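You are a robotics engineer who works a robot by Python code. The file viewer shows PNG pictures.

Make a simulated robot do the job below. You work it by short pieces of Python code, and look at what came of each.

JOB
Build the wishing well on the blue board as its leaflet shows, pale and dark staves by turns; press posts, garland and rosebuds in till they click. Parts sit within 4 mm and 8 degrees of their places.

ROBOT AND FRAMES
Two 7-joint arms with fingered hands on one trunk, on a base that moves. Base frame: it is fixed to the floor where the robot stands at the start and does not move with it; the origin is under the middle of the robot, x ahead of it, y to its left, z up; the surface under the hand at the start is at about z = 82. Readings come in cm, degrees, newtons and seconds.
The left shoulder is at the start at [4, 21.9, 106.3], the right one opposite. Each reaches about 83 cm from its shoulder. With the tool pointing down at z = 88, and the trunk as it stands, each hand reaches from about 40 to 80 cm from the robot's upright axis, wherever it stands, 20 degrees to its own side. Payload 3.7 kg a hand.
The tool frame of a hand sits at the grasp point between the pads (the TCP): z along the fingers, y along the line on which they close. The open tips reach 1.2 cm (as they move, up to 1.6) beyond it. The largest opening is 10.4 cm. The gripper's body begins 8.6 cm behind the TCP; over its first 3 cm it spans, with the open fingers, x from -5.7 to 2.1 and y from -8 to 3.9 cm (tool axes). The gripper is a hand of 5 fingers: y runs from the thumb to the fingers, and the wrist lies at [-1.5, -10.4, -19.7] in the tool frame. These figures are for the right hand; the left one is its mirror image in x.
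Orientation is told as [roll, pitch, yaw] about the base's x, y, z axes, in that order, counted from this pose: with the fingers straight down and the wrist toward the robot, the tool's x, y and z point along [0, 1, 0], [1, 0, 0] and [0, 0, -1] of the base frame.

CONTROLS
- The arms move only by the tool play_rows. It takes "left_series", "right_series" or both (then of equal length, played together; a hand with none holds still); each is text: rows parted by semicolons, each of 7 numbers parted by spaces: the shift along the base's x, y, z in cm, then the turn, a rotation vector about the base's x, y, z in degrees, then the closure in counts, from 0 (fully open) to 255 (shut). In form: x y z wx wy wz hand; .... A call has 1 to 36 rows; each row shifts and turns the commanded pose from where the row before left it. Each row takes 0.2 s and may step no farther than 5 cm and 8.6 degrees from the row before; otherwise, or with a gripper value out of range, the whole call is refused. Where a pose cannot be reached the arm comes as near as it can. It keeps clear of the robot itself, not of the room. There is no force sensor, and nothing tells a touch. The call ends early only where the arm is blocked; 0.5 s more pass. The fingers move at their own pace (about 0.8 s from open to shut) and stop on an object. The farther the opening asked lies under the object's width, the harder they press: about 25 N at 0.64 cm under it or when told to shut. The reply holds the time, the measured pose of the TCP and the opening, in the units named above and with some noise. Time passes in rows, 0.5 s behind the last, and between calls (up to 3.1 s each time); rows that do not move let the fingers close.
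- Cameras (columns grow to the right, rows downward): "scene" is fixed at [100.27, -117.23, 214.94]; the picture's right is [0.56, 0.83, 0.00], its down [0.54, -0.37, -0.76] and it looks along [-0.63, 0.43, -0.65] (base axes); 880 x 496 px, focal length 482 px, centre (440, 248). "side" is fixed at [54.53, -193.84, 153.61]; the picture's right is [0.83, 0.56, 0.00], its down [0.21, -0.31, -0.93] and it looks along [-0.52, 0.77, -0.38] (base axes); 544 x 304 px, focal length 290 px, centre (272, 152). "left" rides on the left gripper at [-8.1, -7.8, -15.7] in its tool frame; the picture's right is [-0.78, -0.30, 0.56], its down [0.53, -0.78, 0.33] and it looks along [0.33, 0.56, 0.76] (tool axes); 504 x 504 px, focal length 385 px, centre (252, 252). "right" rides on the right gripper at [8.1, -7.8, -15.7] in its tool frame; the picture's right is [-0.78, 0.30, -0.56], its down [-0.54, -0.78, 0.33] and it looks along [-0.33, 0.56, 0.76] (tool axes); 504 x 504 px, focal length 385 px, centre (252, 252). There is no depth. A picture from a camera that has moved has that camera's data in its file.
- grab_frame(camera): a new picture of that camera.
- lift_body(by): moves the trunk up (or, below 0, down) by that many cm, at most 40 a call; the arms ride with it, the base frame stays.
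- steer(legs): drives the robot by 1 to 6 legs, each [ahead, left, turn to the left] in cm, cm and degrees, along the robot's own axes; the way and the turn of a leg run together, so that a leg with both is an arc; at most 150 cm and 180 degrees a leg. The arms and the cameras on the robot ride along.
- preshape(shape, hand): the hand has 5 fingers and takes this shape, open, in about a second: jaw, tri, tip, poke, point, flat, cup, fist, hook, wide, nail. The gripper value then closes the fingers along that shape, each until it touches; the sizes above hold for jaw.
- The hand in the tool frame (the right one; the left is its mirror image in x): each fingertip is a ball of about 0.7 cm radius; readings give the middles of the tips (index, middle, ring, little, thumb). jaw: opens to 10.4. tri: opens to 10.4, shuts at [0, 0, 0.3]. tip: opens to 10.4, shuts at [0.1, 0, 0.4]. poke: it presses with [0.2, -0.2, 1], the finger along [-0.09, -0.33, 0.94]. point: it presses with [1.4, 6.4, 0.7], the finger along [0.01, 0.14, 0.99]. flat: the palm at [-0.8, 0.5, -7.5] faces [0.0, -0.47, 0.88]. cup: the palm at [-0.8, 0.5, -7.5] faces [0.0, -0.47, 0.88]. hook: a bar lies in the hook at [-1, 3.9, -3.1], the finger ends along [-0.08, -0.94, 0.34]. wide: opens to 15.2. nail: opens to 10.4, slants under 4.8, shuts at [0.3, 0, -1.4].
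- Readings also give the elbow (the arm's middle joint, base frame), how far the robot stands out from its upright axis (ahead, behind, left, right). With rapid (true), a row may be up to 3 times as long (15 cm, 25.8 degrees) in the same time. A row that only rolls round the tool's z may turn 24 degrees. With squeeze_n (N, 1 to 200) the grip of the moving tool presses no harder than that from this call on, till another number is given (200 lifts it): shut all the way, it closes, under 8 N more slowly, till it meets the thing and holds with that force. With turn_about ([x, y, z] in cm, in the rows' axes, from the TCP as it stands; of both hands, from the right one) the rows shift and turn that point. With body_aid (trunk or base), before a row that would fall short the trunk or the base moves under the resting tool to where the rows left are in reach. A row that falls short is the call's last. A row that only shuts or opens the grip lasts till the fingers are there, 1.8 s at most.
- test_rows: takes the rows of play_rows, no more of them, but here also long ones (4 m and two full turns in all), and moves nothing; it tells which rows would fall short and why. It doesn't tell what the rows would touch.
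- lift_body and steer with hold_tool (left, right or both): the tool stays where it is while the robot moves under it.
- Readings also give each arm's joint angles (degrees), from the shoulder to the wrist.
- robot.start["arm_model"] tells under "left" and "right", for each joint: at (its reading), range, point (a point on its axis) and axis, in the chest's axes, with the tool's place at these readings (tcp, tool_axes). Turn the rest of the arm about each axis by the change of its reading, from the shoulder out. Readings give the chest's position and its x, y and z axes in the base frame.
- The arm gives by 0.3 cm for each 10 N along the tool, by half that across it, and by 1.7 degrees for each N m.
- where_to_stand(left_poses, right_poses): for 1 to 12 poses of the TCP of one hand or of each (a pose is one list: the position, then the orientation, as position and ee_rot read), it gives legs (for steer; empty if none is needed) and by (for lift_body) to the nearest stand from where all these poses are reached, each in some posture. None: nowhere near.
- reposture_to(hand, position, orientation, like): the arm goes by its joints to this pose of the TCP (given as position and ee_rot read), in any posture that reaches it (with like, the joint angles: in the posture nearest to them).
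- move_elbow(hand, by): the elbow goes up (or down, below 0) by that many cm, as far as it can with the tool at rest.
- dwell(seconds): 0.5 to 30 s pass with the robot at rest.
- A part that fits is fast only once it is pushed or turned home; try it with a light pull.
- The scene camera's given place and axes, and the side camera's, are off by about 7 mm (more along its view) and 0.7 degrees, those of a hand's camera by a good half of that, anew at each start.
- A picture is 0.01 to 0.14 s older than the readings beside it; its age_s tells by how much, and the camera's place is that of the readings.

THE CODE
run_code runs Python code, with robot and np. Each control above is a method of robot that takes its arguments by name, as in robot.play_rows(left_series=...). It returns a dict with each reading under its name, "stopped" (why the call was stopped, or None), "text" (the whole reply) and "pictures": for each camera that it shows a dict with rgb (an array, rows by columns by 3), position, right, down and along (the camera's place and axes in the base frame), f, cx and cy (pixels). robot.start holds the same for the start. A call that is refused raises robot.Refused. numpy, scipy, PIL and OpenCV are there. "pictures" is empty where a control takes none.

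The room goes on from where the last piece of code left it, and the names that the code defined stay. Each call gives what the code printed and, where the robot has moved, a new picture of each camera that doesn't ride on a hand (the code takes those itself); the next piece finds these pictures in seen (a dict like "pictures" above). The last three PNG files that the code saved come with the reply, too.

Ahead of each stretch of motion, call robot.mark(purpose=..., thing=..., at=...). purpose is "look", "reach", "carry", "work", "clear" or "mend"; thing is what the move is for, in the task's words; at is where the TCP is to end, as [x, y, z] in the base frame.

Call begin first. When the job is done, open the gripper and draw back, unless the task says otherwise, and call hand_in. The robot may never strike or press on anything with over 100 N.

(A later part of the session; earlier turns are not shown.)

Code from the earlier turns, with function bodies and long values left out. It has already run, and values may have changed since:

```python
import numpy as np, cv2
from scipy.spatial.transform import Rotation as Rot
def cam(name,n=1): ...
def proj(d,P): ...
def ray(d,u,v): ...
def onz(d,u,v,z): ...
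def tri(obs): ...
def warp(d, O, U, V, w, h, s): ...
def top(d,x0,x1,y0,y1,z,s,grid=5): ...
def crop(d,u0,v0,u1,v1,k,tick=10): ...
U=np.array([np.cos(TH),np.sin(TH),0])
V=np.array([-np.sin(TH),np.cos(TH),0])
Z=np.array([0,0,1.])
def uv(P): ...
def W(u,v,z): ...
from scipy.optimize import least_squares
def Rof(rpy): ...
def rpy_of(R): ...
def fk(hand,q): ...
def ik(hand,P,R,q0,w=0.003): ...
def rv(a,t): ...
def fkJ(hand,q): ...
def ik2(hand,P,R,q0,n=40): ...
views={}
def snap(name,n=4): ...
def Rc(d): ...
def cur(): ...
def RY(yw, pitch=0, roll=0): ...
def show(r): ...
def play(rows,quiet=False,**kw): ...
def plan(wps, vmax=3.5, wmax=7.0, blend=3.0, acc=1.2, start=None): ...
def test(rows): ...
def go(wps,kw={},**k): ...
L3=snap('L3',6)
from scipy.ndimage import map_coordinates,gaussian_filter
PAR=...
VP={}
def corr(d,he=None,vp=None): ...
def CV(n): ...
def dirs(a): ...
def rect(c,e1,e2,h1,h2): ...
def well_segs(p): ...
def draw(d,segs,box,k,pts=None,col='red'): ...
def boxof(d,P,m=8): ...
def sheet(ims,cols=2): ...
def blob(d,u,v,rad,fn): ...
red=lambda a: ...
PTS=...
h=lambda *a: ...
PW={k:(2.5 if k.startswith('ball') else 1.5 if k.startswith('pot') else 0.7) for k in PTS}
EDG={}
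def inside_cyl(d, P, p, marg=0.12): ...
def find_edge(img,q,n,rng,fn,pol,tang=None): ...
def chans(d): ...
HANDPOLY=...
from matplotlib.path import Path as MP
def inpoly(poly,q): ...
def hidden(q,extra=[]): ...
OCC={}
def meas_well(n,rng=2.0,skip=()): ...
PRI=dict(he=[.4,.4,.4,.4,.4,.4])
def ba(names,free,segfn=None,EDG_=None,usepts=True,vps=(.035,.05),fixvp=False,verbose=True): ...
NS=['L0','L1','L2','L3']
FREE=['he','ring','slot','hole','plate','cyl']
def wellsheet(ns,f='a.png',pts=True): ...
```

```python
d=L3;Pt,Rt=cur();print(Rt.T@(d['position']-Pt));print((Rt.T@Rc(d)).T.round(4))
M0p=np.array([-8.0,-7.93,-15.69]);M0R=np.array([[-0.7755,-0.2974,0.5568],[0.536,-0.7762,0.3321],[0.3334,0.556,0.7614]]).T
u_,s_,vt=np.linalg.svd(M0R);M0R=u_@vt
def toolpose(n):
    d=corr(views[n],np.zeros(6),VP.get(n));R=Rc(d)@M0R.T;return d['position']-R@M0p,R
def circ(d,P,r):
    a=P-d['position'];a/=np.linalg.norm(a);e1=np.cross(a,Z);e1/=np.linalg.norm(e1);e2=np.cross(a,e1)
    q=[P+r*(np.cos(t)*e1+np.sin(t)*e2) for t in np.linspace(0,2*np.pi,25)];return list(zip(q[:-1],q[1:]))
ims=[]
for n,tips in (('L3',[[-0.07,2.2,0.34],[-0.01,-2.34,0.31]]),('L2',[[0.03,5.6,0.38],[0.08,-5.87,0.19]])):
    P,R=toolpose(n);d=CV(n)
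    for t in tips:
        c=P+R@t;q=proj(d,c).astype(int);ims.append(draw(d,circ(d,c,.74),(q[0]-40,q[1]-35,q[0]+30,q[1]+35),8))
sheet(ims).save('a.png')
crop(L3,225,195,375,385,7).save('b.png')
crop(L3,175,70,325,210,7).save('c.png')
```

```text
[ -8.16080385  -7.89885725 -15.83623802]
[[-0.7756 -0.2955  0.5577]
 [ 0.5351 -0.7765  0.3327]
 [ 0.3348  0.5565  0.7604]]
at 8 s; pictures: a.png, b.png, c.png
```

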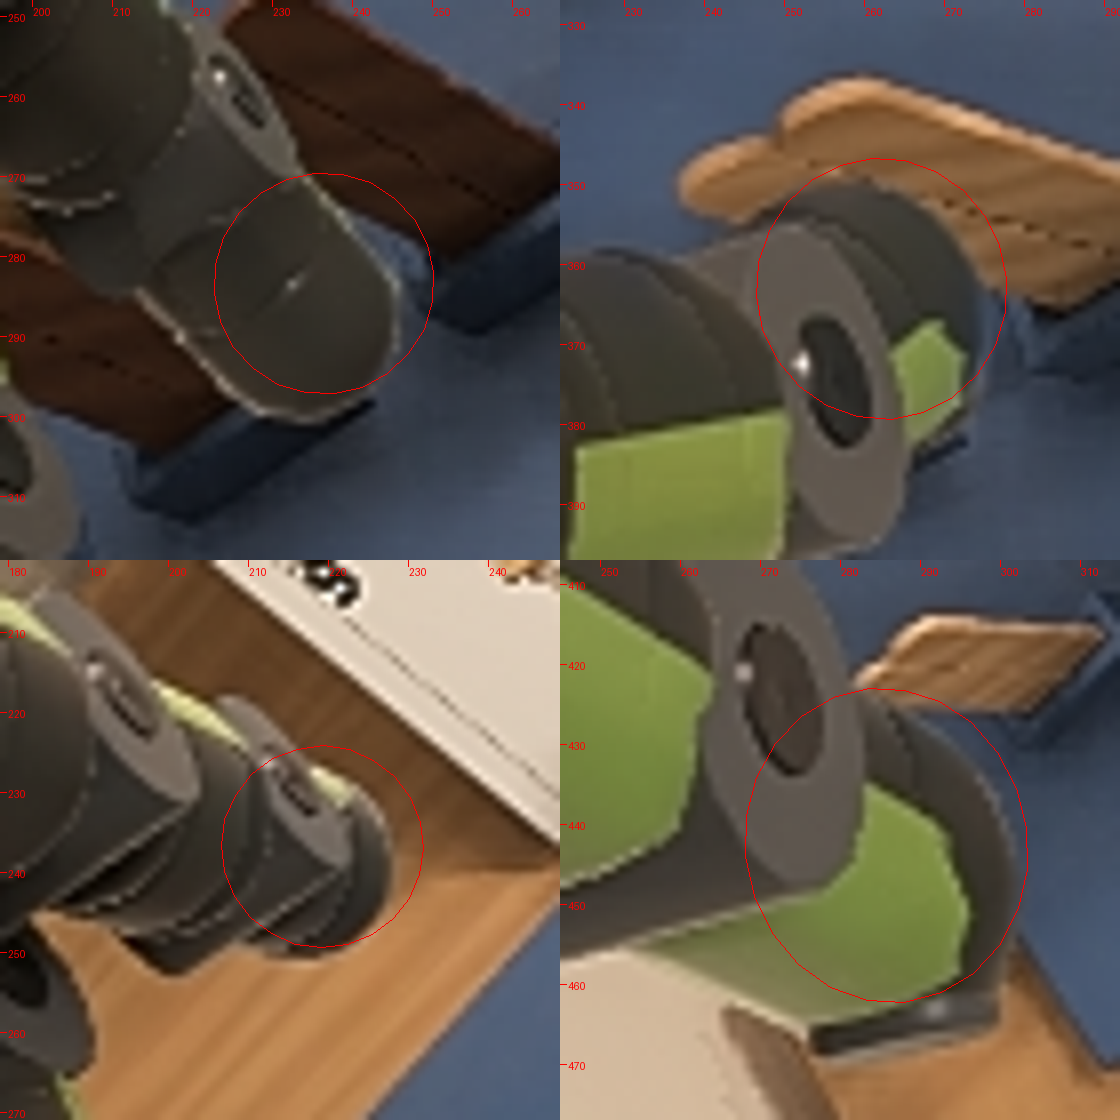

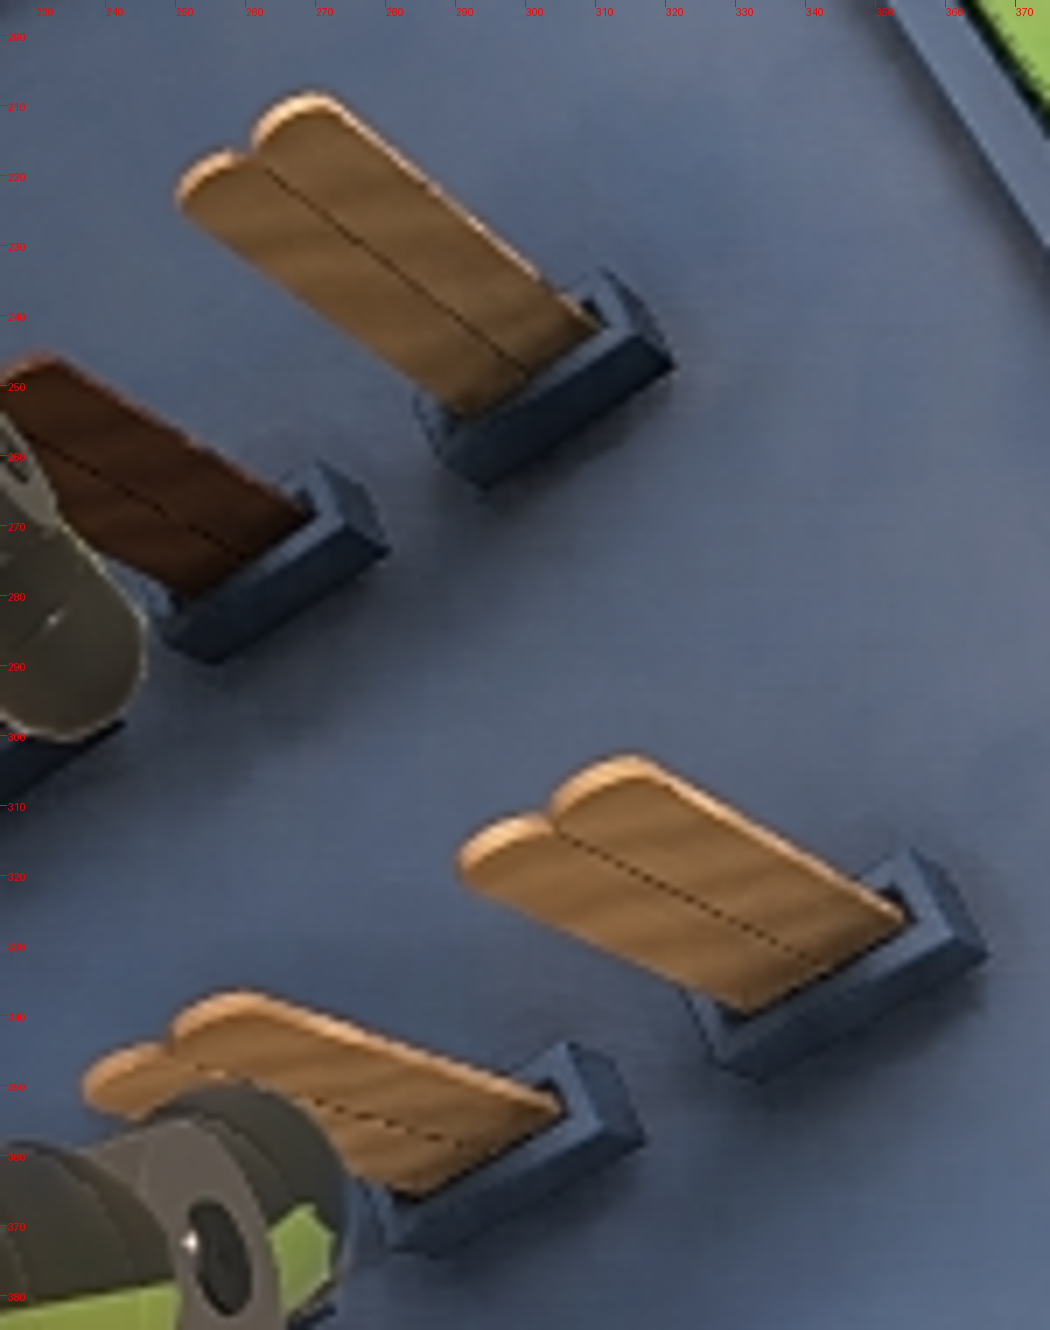

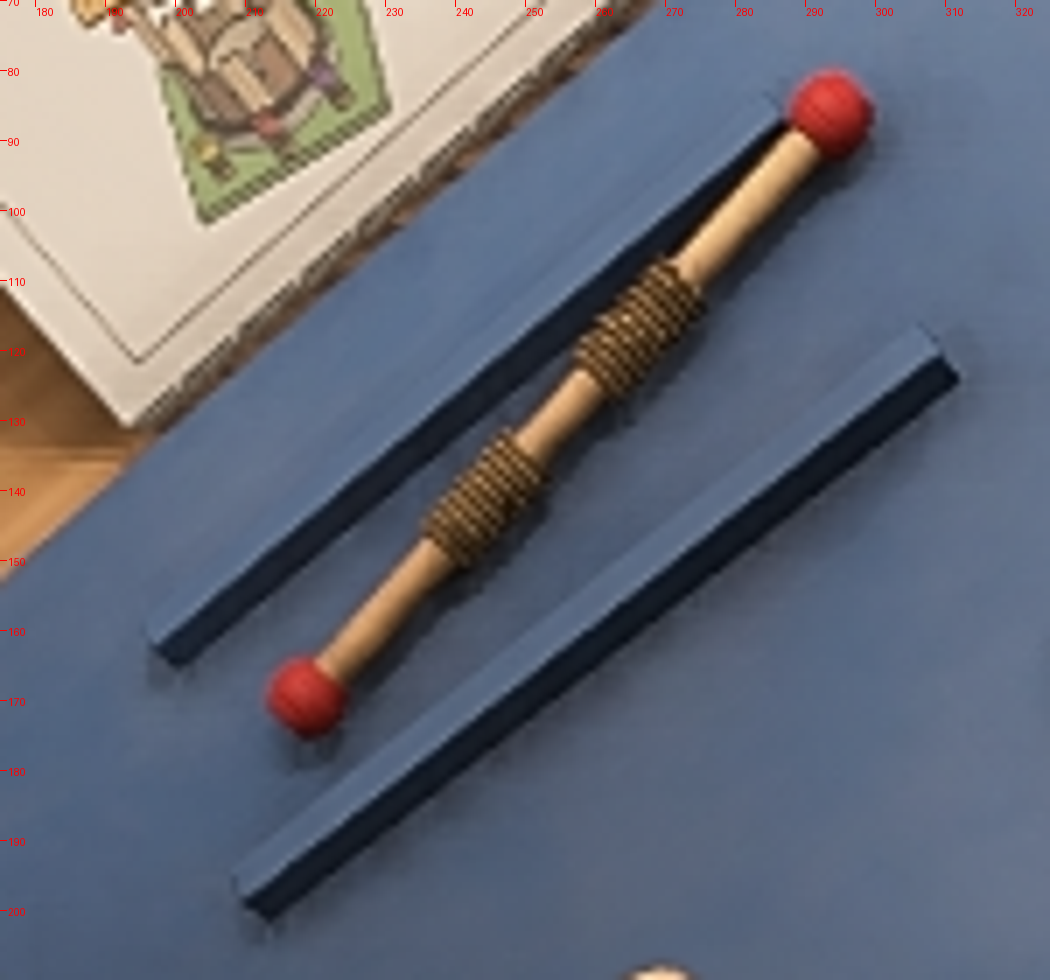

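```python
# fingertip constraint: where the tool point (0,0,0.33) appears
def toolpix(he,pt):
    dR=Rot.from_rotvec(np.radians(he[3:])).as_matrix();v=dR.T@(M0R.T@(np.array(pt)-M0p)-he[:3]);return 252+385*v[:2]/v[2]
TIPPIX=toolpix(PAR['he'],[0,0,.33])+[-2.8,2.8];print(TIPPIX)
import inspect
_src=open('/dev/null').read()
def ba(names,free,segfn=None,EDG_=None,usepts=True,vps=(.035,.05),fixvp=False,verbose=True,extra=None):
    segfn=segfn or well_segs;E=EDG if EDG_ is None else EDG_
    pk=[k for k in PTS if usepts and sum(n in PTS[k] for n in names)>=2]
    P0=[tri([(CV(n),*PTS[k][n]) for n in names if n in PTS[k]])[0] for k in pk]
    vn=[] if fixvp else names
    x0=np.concatenate([PAR[k] for k in free]+[VP.get(n,np.zeros(6)) for n in vn]+P0)
    base={k:PAR[k].copy() for k in free}
    def unpack(x):
        p=dict(PAR);i=0
        for k in free: p[k]=x[i:i+len(PAR[k])];i+=len(PAR[k])
        vp={n:VP.get(n) for n in names}
        for n in vn: vp[n]=x[i:i+6];i+=6
        return p,vp,x[i:].reshape(-1,3)
    keys={n:[e[0] for e in E.get(n,[])] for n in names};obs={n:np.array([e[1:] for e in E.get(n,[])]) for n in names}
    cache={};cc={}
    def res(x,split=False):
        p,vp,Pp=unpack(x);hk=b''.join(p[k].tobytes() for k in free if k!='he')
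        if hk not in cache:
            S=segfn(p);ks=list(S);ix={k:i for i,k in enumerate(ks)};SA=np.array([S[k] for k in ks]);cache[hk]={n:SA[[ix[k] for k in keys[n]]] for n in names if keys[n]}
        out=[];sp={}
        for n in names:
            ck=(n,p['he'].tobytes(),None if vp[n] is None else vp[n].tobytes())
            if ck not in cc: cc[ck]=corr(views[n],p['he'],vp[n])
            d=cc[ck];rr=[]
            if keys[n]:
                q=proj(d,cache[hk][n]);t=q[:,1]-q[:,0];t/=np.linalg.norm(t,axis=1)[:,None];o=obs[n][:,:2]-q[:,0]
                e=t[:,0]*o[:,1]-t[:,1]*o[:,0];sp[n]=e;e=np.sign(e)*np.sqrt(np.log1p((e/.5)**2))*.5
                rr.append(e*obs[n][:,2]/.6)
            for k,P in zip(pk,Pp):
                if n in PTS[k]: e=proj(d,P)-PTS[k][n];rr.append(e*PW.get(k,1));sp[n,k]=e
            if n in vn: rr.append(vp[n]/np.repeat(vps,3))
            out+=rr
        for k in free: out.append((p[k]-0)/PRI[k] if k=='he' else (p[k]-PM.get(k,base[k]))/PRI.get(k,3.))
        if 'he' in free: out.append((toolpix(p['he'],[0,0,.33])-TIPPIX)/1.2)
        if extra: out.append(extra(p))
        return sp if split else np.concatenate(out)
    def jac(x):
        f0=res(x);return np.stack([(res(x+1e-4*e)-f0)/1e-4 for e in np.eye(len(x))],1)
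    s=least_squares(res,x0,jac=jac,method='lm',max_nfev=20)
    p,vp,Pp=unpack(s.x);sd=np.sqrt(np.diag(np.linalg.inv(s.jac.T@s.jac)));i=0
    for k in free:
        PAR[k]=p[k].copy()
        if verbose: print(k,p[k].round(3),'+-',sd[i:i+len(p[k])].round(3))
        i+=len(p[k])
    for n in vn: VP[n]=vp[n].copy()
    if verbose:
        sp=res(s.x,True)
        for n in names: print(n,(VP[n].round(3) if n in VP else None),len(keys[n]),np.median(np.abs(sp[n])).round(2) if n in sp else '',{k[1]:sp[k].round(1).tolist() for k in sp if isinstance(k,tuple) and k[0]==n and np.abs(sp[k]).max()>.7})
        if pk: print({k:uv(P).round(2).tolist() for k,P in zip(pk,Pp)})
    return dict(zip(pk,Pp))
PM={}
del PTS['gFL']
Q=ba(NS,FREE)
l1=lambda a,b:(CV('L1'),200+a/5.5,230+b/5.5); l3=lambda a,b:(CV('L3'),225+a/7,195+b/7)
for nm,o in dict(A1notch=[l1(843,436),l3(553,830)],A1rackFRb=[l1(1025,484),l3(988,953)],A1rackFLb=[l1(930,574),l3(756,1082)],A1rackBRt=[l1(975,442),l3(910,848)],A2notch=[l1(680,594),l3(172,1055)],B1notch=[l1(587,172),l3(253,160)],B1rackFRb=[l1(776,243),l3(675,365)],B1rackFLb=[l1(692,330),l3(485,490)]).items():
    P,e=tri(o);print(nm,uv(P).round(2),e)
```

```text
[244.7615393  322.58338058]
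he [ 0.525 -0.097 -0.178  0.002  0.575  0.091] +- [0.068 0.071 0.255 0.138 0.104 0.151]
ring [54.804 28.179  0.153 85.569  5.564] +- [0.154 0.121 0.207 0.272 0.015]
slot [4.576 2.193 0.418] +- [0.012 0.021 0.008]
hole [4.579 1.166 1.325] +- [0.022 0.039 0.023]
plate [54.795 28.176  0.203 83.903  8.1  ] +- [0.153 0.124 0.199 0.278 0.023]
cyl [87.527  3.632  3.251] +- [0.276 0.033 0.038]
L0 [-0.003  0.017  0.026  0.031 -0.015 -0.005] 325 0.07 {}
L1 [-0.036  0.02  -0.002  0.01   0.033  0.012] 291 0.06 {'lbl': [-0.6, 1.8]}
L2 [ 0.038 -0.029 -0.008 -0.042 -0.029  0.006] 262 0.08 {'lbr': [-0.1, 1.0]}
L3 [ 0.002 -0.007 -0.016 -0.006  0.009 -0.015] 274 0.09 {'lbl': [0.5, -1.2]}
{'ballR': [74.27, 36.09, 83.71], 'ballL': [71.61, 47.36, 83.68], 'potL': [49.05, 33.3, 84.9], 'potM': [47.7, 28.15, 84.85], 'gBL': [62.86, 36.37, 83.75], 'gBR': [63.0, 20.03, 83.69], 'lbl': [81.58, 48.95, 82.52], 'lbr': [81.05, 7.81, 82.57], 'bFL': [44.42, 63.76, 82.77]}
A1notch [49.46 42.87 89.99] [array([0.2, 0.2]), array([-0.2, -0.4])]
A1rackFRb [48.95 41.53 82.66] [array([0., 0.]), array([-0., -0.])]
A1rackFLb [48.74 44.22 83.34] [array([0.2, 0.2]), array([-0.3, -0.3])]
A1rackBRt [50.08 41.6  83.37] [array([-0., -0.]), array([0., 0.])]
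A2notch [49.58 47.23 89.79] [array([0.4, 0.4]), array([-0.4, -0.8])]
B1notch [57.41 42.87 90.08] [array([0.1, 0.4]), array([-0. , -0.6])]
B1rackFRb [56.96 41.55 82.7 ] [array([0. , 0.1]), array([-0. , -0.1])]
B1rackFLb [56.95 44.39 82.69] [array([0. , 0.1]), array([-0. , -0.1])]
at 8 s; pictures: none, as the robot has not moved
```

```python
ZB=82.70
PAR['sp']=np.array([2.0,0.22,7.7]);PAR['sd']=np.array([2.0,0.22,7.2])
def outline(kind,Wd,L):
    # counter-clockwise in (x = left, z = up); list of (p0,p1)
    o=[((Wd/2,0.0),(Wd/2,L-.55)),((-Wd/2,L-.55),(-Wd/2,0.0)),((-Wd/2+.15,0),(Wd/2-.15,0))]
    if kind=='sp':
        r=Wd/4
        for cx,angs in ((r,range(20,141,20)),(-r,range(40,161,20))):
            for a in angs: o.append(tuple((cx+r*np.cos(np.radians(a+e)),L-r+r*np.sin(np.radians(a+e))) for e in (-8,8)))
    else: o.append(((Wd/2-.25,L),(-Wd/2+.25,L)))
    return o
def stave_segs(name,kind,dims,O,R):
    # R columns: ahead (thickness), left (width), up
    S={}
    for i,(a,b) in enumerate(outline(kind,dims[0],dims[2])):
        for s in (-1,1): S[name,i,s]=tuple(O+R@[s*dims[1]/2,x,z] for x,z in (a,b))
    return S
RB=np.stack([U,V,Z],1)
def spose(x): return W(x[0],x[1],ZB),RB@Rot.from_rotvec(np.radians(x[2:5])).as_matrix()
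KIND={}
for row,u in (('A',49.5),('B',57.45)):
    for i in range(5):
        nm=f'{row}{i+1}';PAR[nm]=np.array([u,42.92+4.3*i,0,0,0]);KIND[nm]='sd' if row=='B' and i else 'sp';PRI[nm]=np.array([.3,.3,2,2,1.5])
def rack_segs(p):
    S={}
    for nm in KIND: S.update(stave_segs(nm,KIND[nm],p[KIND[nm]],*spose(p[nm])))
    return S
def sil(d,S,name,R):
    # visible outline pieces with outward normals
    out=[]
    for key,(A,B) in S.items():
        if key[0]!=name: continue
        nrm=np.cross(B-A,R[:,0]);nrm/=np.linalg.norm(nrm);c=d['position']-A
        front=np.sign(c@R[:,0])
        if key[2]==(-front if c@nrm>0 else front): out.append((key,A,B,nrm))
    return out
ims=[]
for n in ('L1','L2','L3'):
    d=CV(n);S=rack_segs(PAR);ss=[(A,B) for nm in KIND for k,A,B,_ in sil(d,S,nm,RB)];b=boxof(d,ss,6);draw(d,ss,b,1100/max(b[2]-b[0],b[3]-b[1])).save(n+'.png')
```

```text
at 8 s; pictures: L1.png, L2.png, L3.png
```

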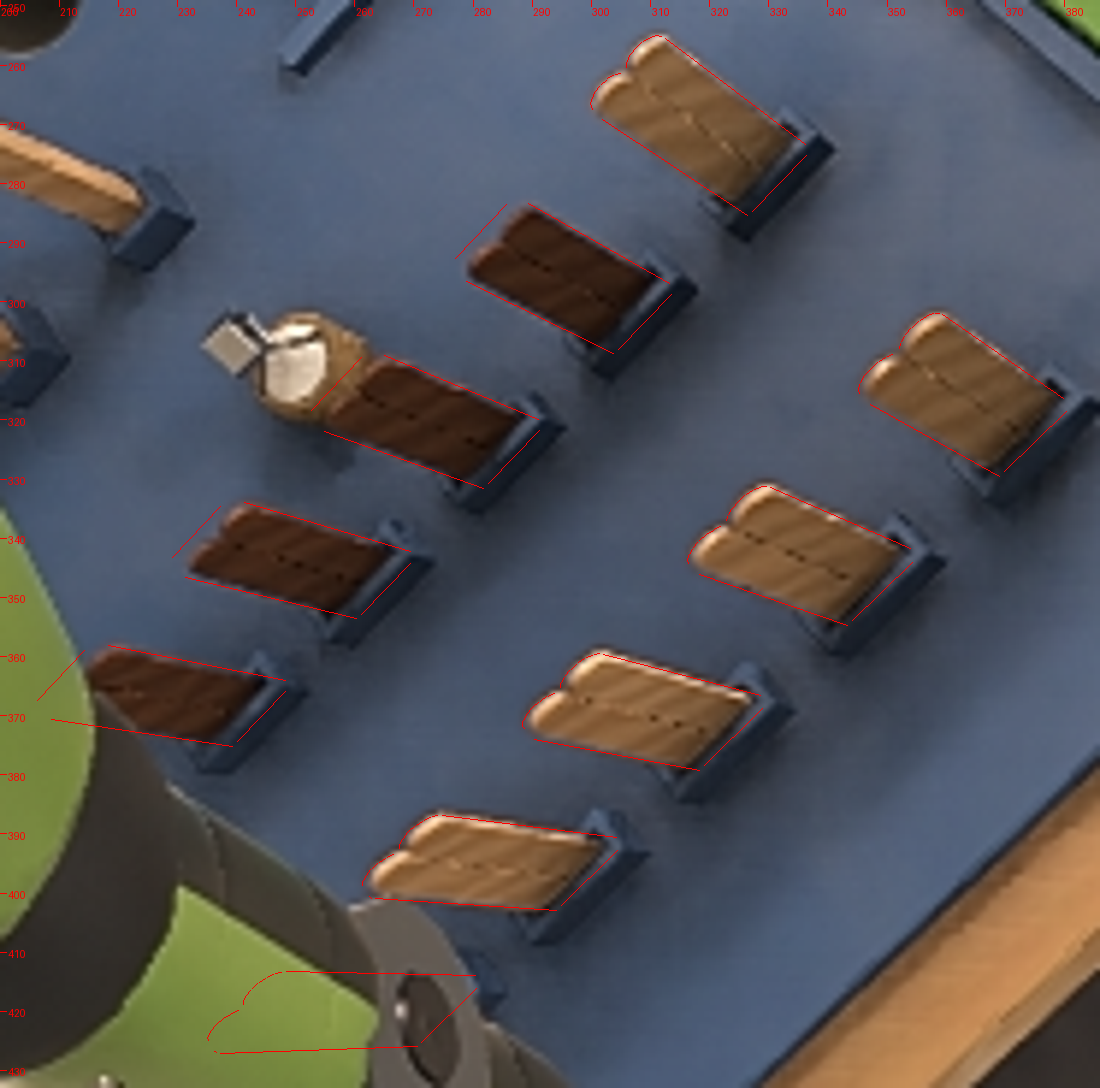

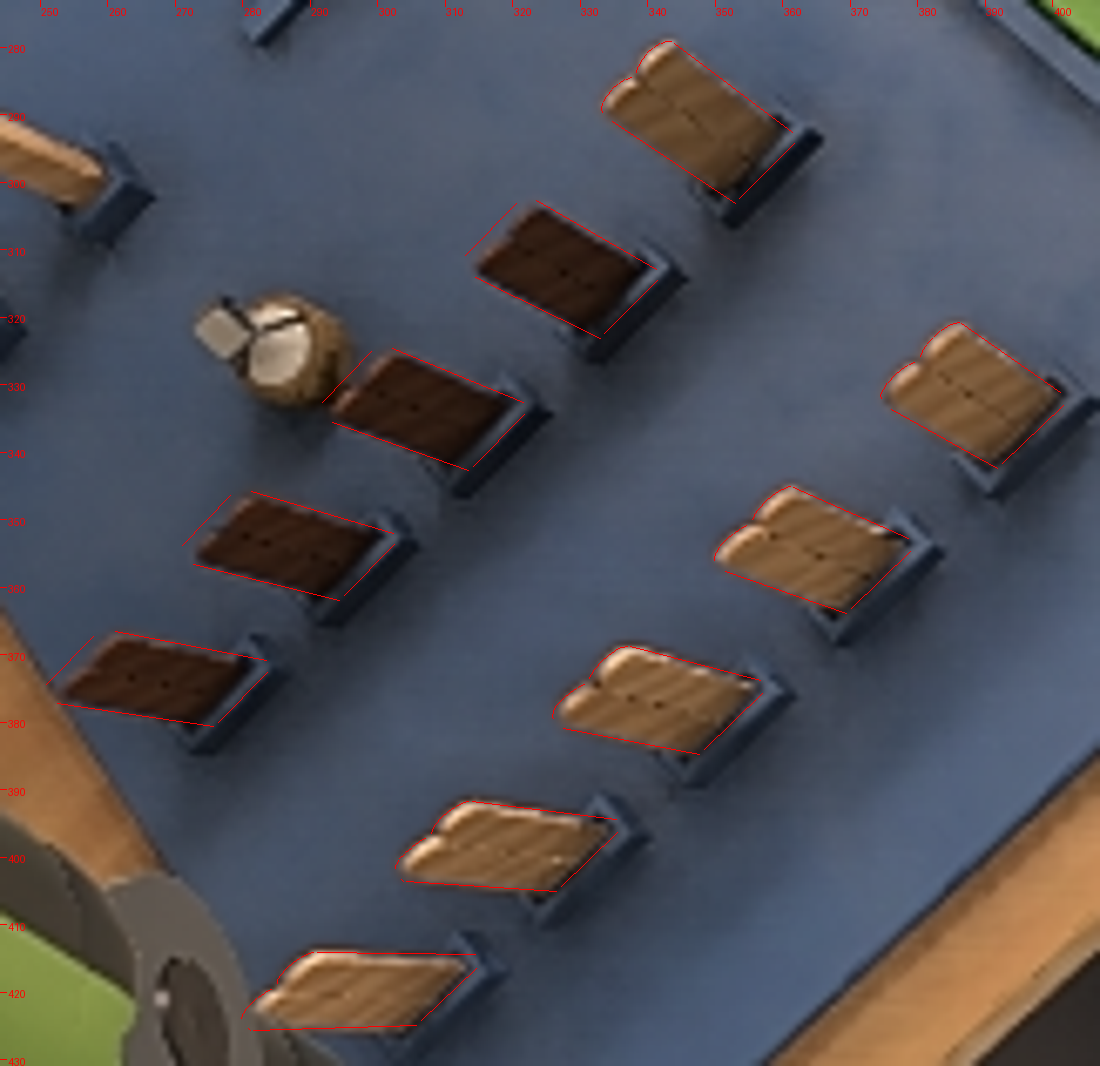

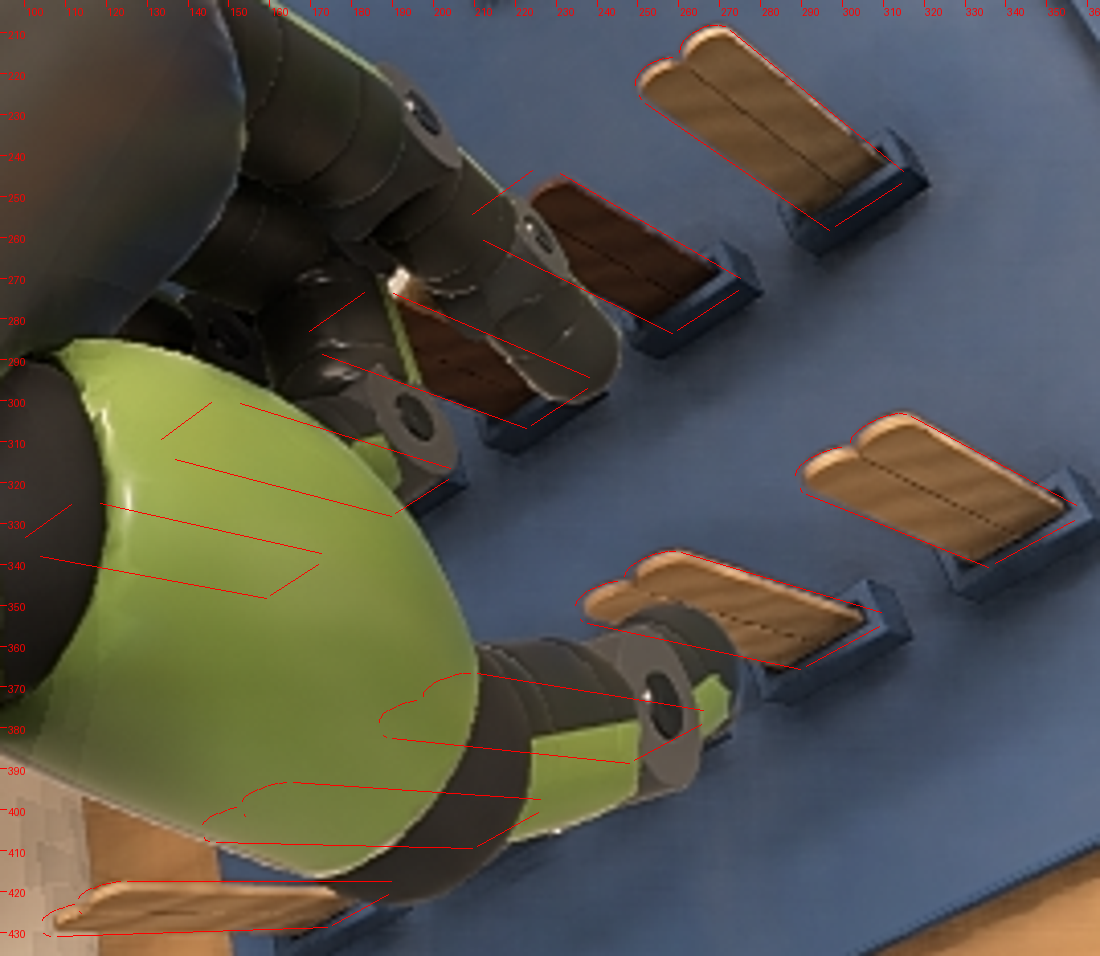

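```python
def outline(kind,Wd,L):
    o=[((Wd/2,0.0),(Wd/2,L-.55)),((-Wd/2,L-.55),(-Wd/2,0.0)),((-Wd/2+.15,0),(Wd/2-.15,0))]
    r=Wd/4
    for cx,angs in ((r,range(20,121,20)),(-r,range(60,161,20))):
        for a in angs: o.append(tuple((cx+r*np.cos(np.radians(a+e)),L-r+r*np.sin(np.radians(a+e))) for e in (-8,8)))
    return o
PAR['sd']=np.array([1.95,.2,6.8]);PAR['sp']=np.array([1.95,.2,7.65])
def find_edge_rgb(lin,q,n,rng):
    s=np.arange(-rng-1,rng+1.01,0.25);pr=0
    for o in (-.7,0,.7):
        pts=q+s[:,None]*n+o*np.array([-n[1],n[0]])-0.5
        pr=pr+np.stack([map_coordinates(lin[...,c],[pts[:,1],pts[:,0]],order=1,mode='nearest') for c in range(3)],1)/3
    g=np.linalg.norm(pr[4:]-pr[:-4],axis=1);sc=s[2:-2];i=np.argmax(g[2:-2])+2
    if g[i]<max(g[i-1],g[i+1]): return None
    lo,hi=max(0,i-4),min(len(g),i+5);w=np.clip(g[lo:hi]-0.4*g[i],0,None)
    return q+n*(w@sc[lo:hi]/w.sum()),g[i]
def linimg(d): return (d['rgb']/255.)**(2.2/1.5)*255
def meas_sil(d,items,rng,ok,step=2.5,th=10,lin=None):
    lin=linimg(d) if lin is None else lin;out=[]
    for key,A,B,nrm in items:
        qa,qb=proj(d,np.array([A,B]));L=np.linalg.norm(qb-qa);t=(qb-qa)/L;nn=np.array([-t[1],t[0]]);m=max(1,int(L/step))
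        for f in (np.arange(m)+.5)/m:
            P=A+(B-A)*f;q=proj(d,P)
            if not ok(P,q): continue
            e=find_edge_rgb(lin,q,nn,rng)
            if e and e[1]>th: out.append((key,e[0][0],e[0][1],1 if L>step else .6))
    return out
RE={}
def meas_rack(n,names,rng=1.5):
    d=CV(n);S=rack_segs(PAR);RE[n]=[]
    for nm in names: RE[n]+=meas_sil(d,sil(d,S,nm,spose(PAR[nm])[1]),rng,lambda P,q:P[2]>ZB+1.4 and (q[0]>258 or n!='L3') and 3<q.min() and q.max()<501)
vis={'L1':['A1','A2','A3','A4','B1','B2','B3','B4'],'L2':list(KIND),'L3':['A1','B1']}
for nm in KIND: PM[nm]=PAR[nm].copy();PRI[nm]=np.array([.3,.3,.5,.5,1.0])
for it in range(2):
    for n in vis: meas_rack(n,vis[n])
    ba(list(vis),['sp','sd']+list(KIND),rack_segs,RE,usepts=False,fixvp=True,verbose=it==1)
```

```text
sp [1.904 0.247 7.479] +- [0.022 0.037 0.075]
sd [ 1.986e+00 -6.000e-03  6.754e+00] +- [0.05  0.087 0.205]
A1 [49.475 42.96   0.47   0.417  0.272] +- [0.046 0.033 0.32  0.392 0.774]
A2 [49.504 47.237  0.367  0.212  0.248] +- [0.069 0.043 0.395 0.465 0.909]
A3 [49.48  51.537  0.414  0.333  0.324] +- [0.066 0.051 0.404 0.439 0.856]
A4 [49.476 55.841  0.274  0.302  0.213] +- [0.063 0.061 0.429 0.419 0.829]
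A5 [49.465 60.186  0.187  0.26  -0.062] +- [0.077 0.092 0.477 0.455 0.909]
B1 [57.367 42.958  0.361 -0.068 -0.739] +- [0.066 0.031 0.307 0.451 0.905]
B2 [57.433 47.242  0.184  0.069  0.098] +- [0.124 0.052 0.416 0.483 0.935]
B3 [ 5.7385e+01  5.1531e+01  1.9600e-01  8.0000e-02 -3.6000e-02] +- [0.127 0.07  0.424 0.474 0.91 ]
B4 [5.7388e+01 5.5830e+01 1.5500e-01 1.0200e-01 5.1000e-02] +- [0.122 0.087 0.432 0.461 0.891]
B5 [ 5.7384e+01  6.0167e+01  8.4000e-02  5.1000e-02 -1.2900e-01] +- [0.115 0.103 0.474 0.474 0.932]
L1 [-0.036  0.02  -0.002  0.01   0.033  0.012] 223 0.17 {}
L2 [ 0.038 -0.029 -0.008 -0.042 -0.029  0.006] 232 0.18 {}
L3 [ 0.002 -0.007 -0.016 -0.006  0.009 -0.015] 77 0.19 {}
at 8 s; pictures: none, as the robot has not moved
```

```python
P3,R3=toolpose('L3');print(uv(P3),rpy_of(R3))
def gov(n,wps,kw={},**k):
    # plan from the camera-based tool pose of view n
    return go(wps,kw,start=toolpose(n),**k)
g=W(49.57,42.95,89.55)
robot.mark(purpose='reach',thing='first pale stave',at=g.tolist())
gov('L3',[(g+3*Z,RY(0),200),(g,None,200)],vmax=2,blend=1.5)
def look(n,box=(200,250,380,400),k=6,segs=None,f='a.png',N=4):
    snap(n,N);P,R=toolpose(n);print(n,'tool',uv(P).round(2),(rpy_of(R)-[0,0,24]).round(2))
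    if f: draw(CV(n),segs(CV(n)) if segs else [],box,k).save(f)
look('G1',segs=lambda d:[(A,B) for k,A,B,_ in sil(d,rack_segs(PAR),'A1',RB)])
```

```text
[48.51873534 44.25402439 95.2263909 ] [ 0.03874964  0.03711133 23.9683982 ]
t 9.3 stop None uvz [49.44 42.97 89.49] rot [0.1, 0.1, 23.8] open 1.99 elbow [ 16.  59. 120.] q [47.9, 102.7, -69.0, 120.7, 54.5, -41.8, 55.7] tips [0.0, 1.81, 0.46] [-0.03, -1.92, 0.29]
G1 tool [49.47 43.02 89.46] [ 0.11  0.15 -0.07]
at 9 s; pictures: scene, side, a.png
```

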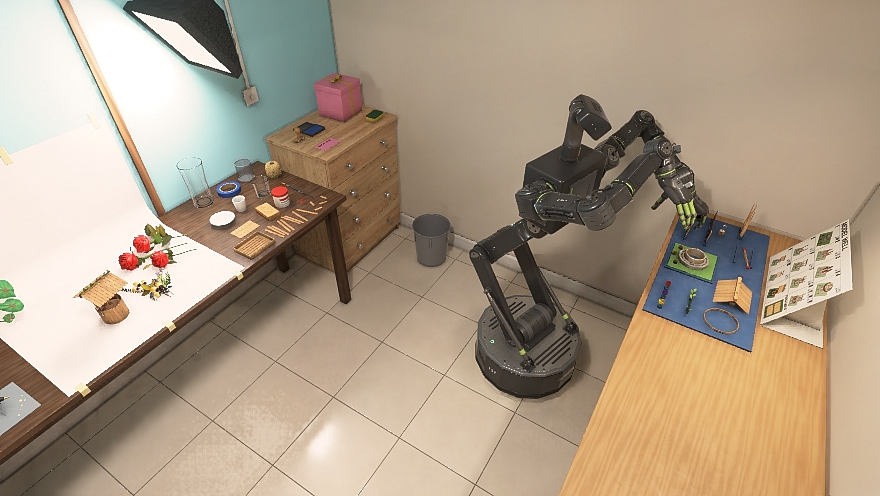

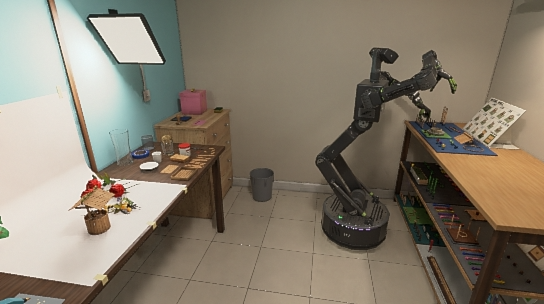

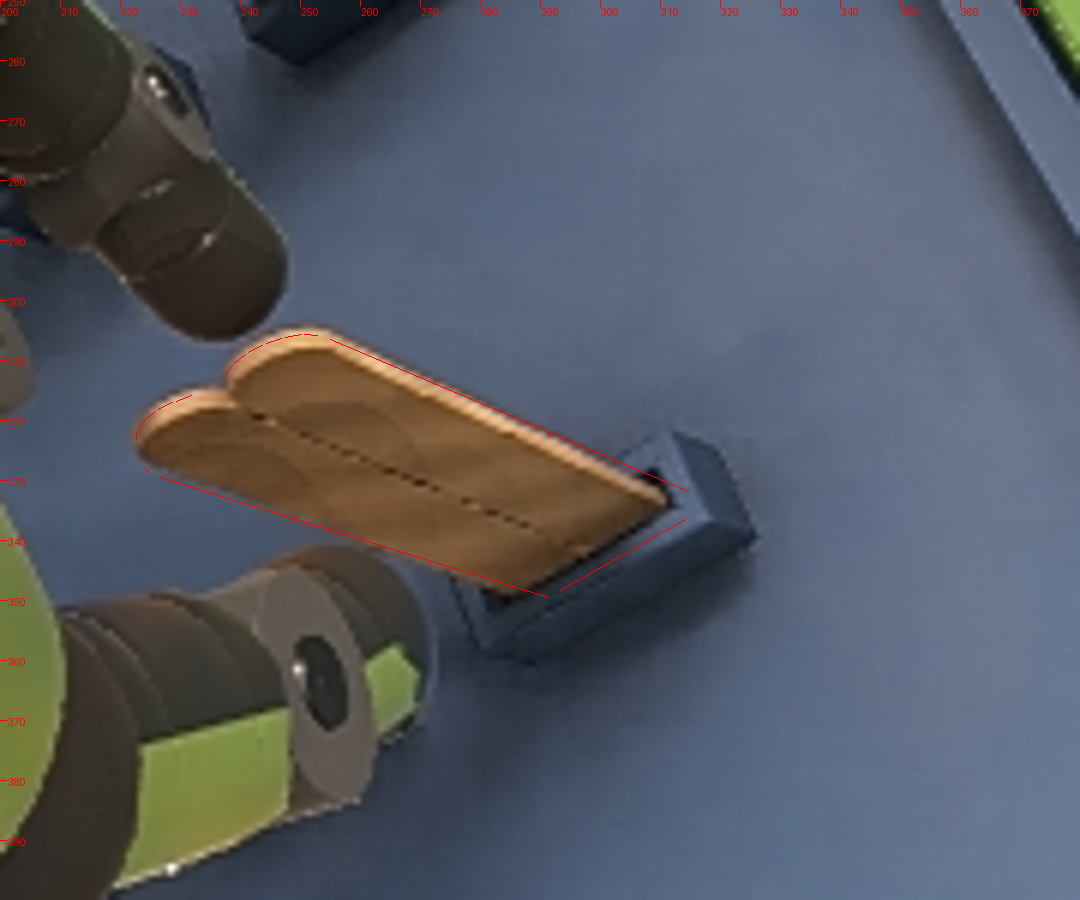

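```python
play([[0,0,0,0,0,0,255]],squeeze_n=10)
look('G1c',segs=lambda d:[(A,B) for k,A,B,_ in sil(d,rack_segs(PAR),'A1',RB)])
```

```text
t 10.6 stop None uvz [49.45 42.99 89.52] rot [0.1, 0.1, 23.9] open 0.0 elbow [ 16.  59. 120.] q [48.0, 102.7, -69.0, 120.7, 54.5, -41.8, 55.7] tips [-0.16, 0.69, 0.43] [0.07, -0.49, 0.26]
G1c tool [49.48 43.04 89.49] [ 0.1   0.13 -0.04]
at 11 s; pictures: scene, side, a.png
```

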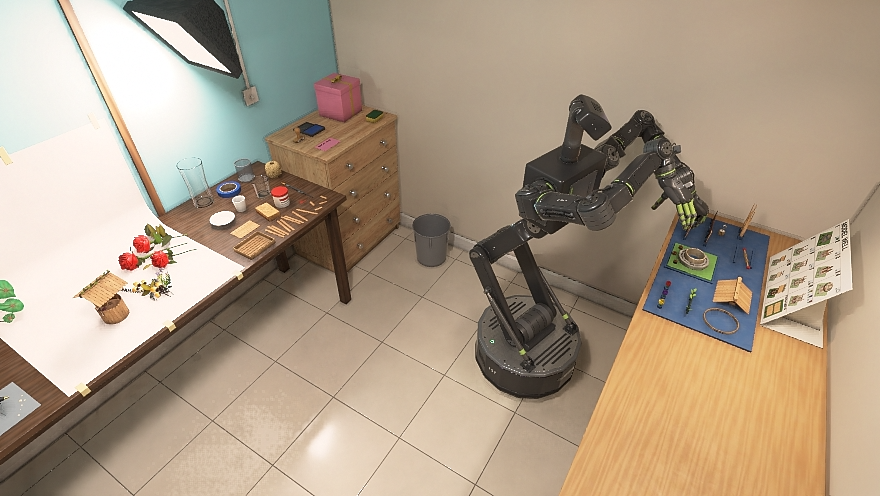

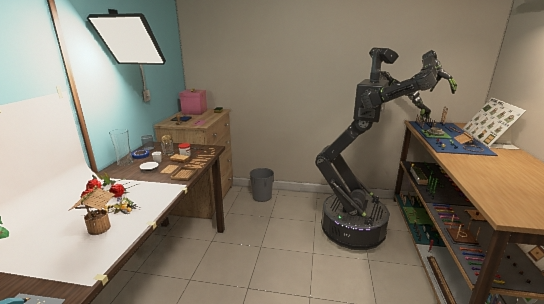

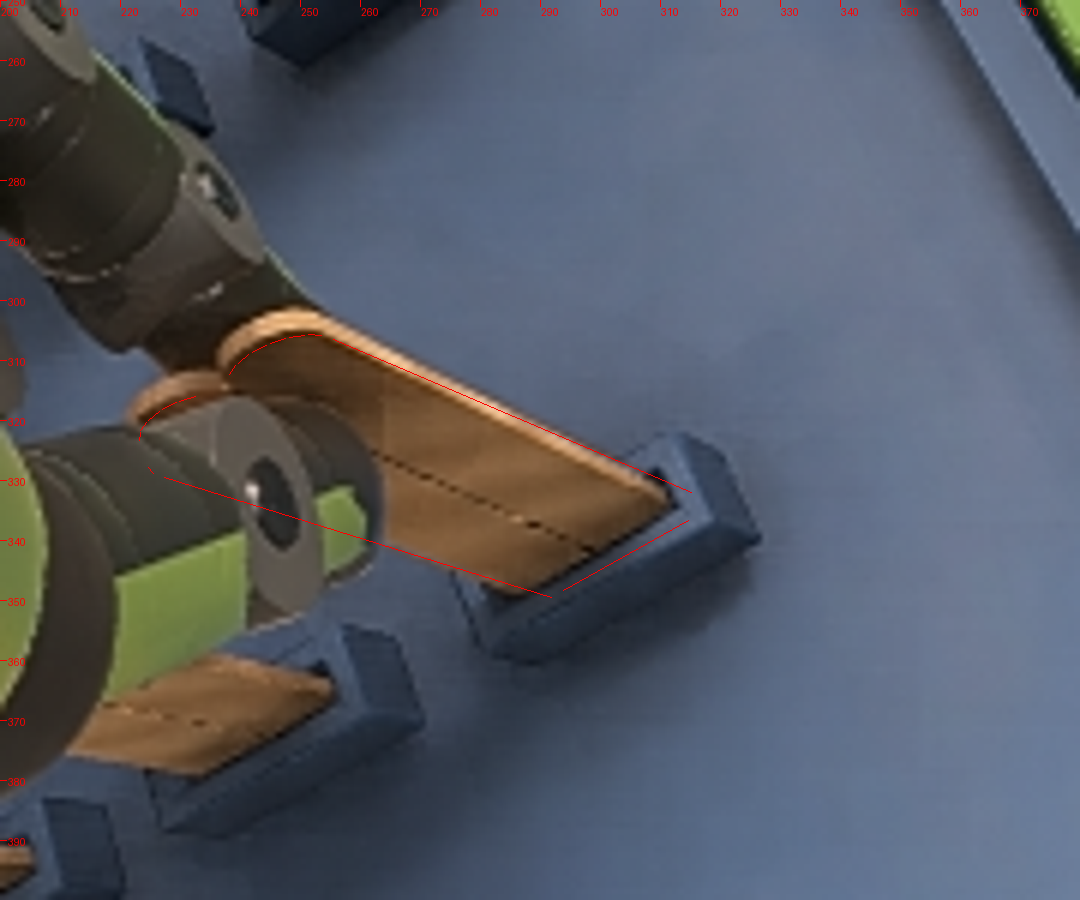

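```python
def slotpose(k):
    u,v,th,z,ap=PAR['ring'];e,t=dirs(th+30*k);return W(u,v,z)+(PAR['hole'][0] if k in (3,9) else PAR['slot'][0])*e,e,t
c,e,t=slotpose(6);P,R=toolpose('G1c')
robot.mark(purpose='carry',thing='pale stave',at=(c+5*Z).tolist())
gov('G1c',[(P+5.5*Z,None,None),(c+9.3*Z,RY(0),None),(c+8.0*Z,None,None)],vmax=3,blend=2.5)
look('H1',box=(200,200,440,420),k=5,segs=lambda d:well_segs(PAR).values())
crop(views['H1'],0,0,504,504,2,50).save('b.png')
```

```text
t 13.3 stop None uvz [50.28 28.18 93.58] rot [-0.4, -0.1, 23.9] open 0.0 elbow [ 26.  56. 113.] q [56.3, 78.9, -59.4, 130.1, 49.3, -76.8, 69.1] tips [-0.13, 0.71, 0.43] [0.07, -0.49, 0.26]
H1 tool [50.27 28.24 93.67] [-0.4  -0.16  0.04]
at 13 s; pictures: scene, side, a.png, b.png
```

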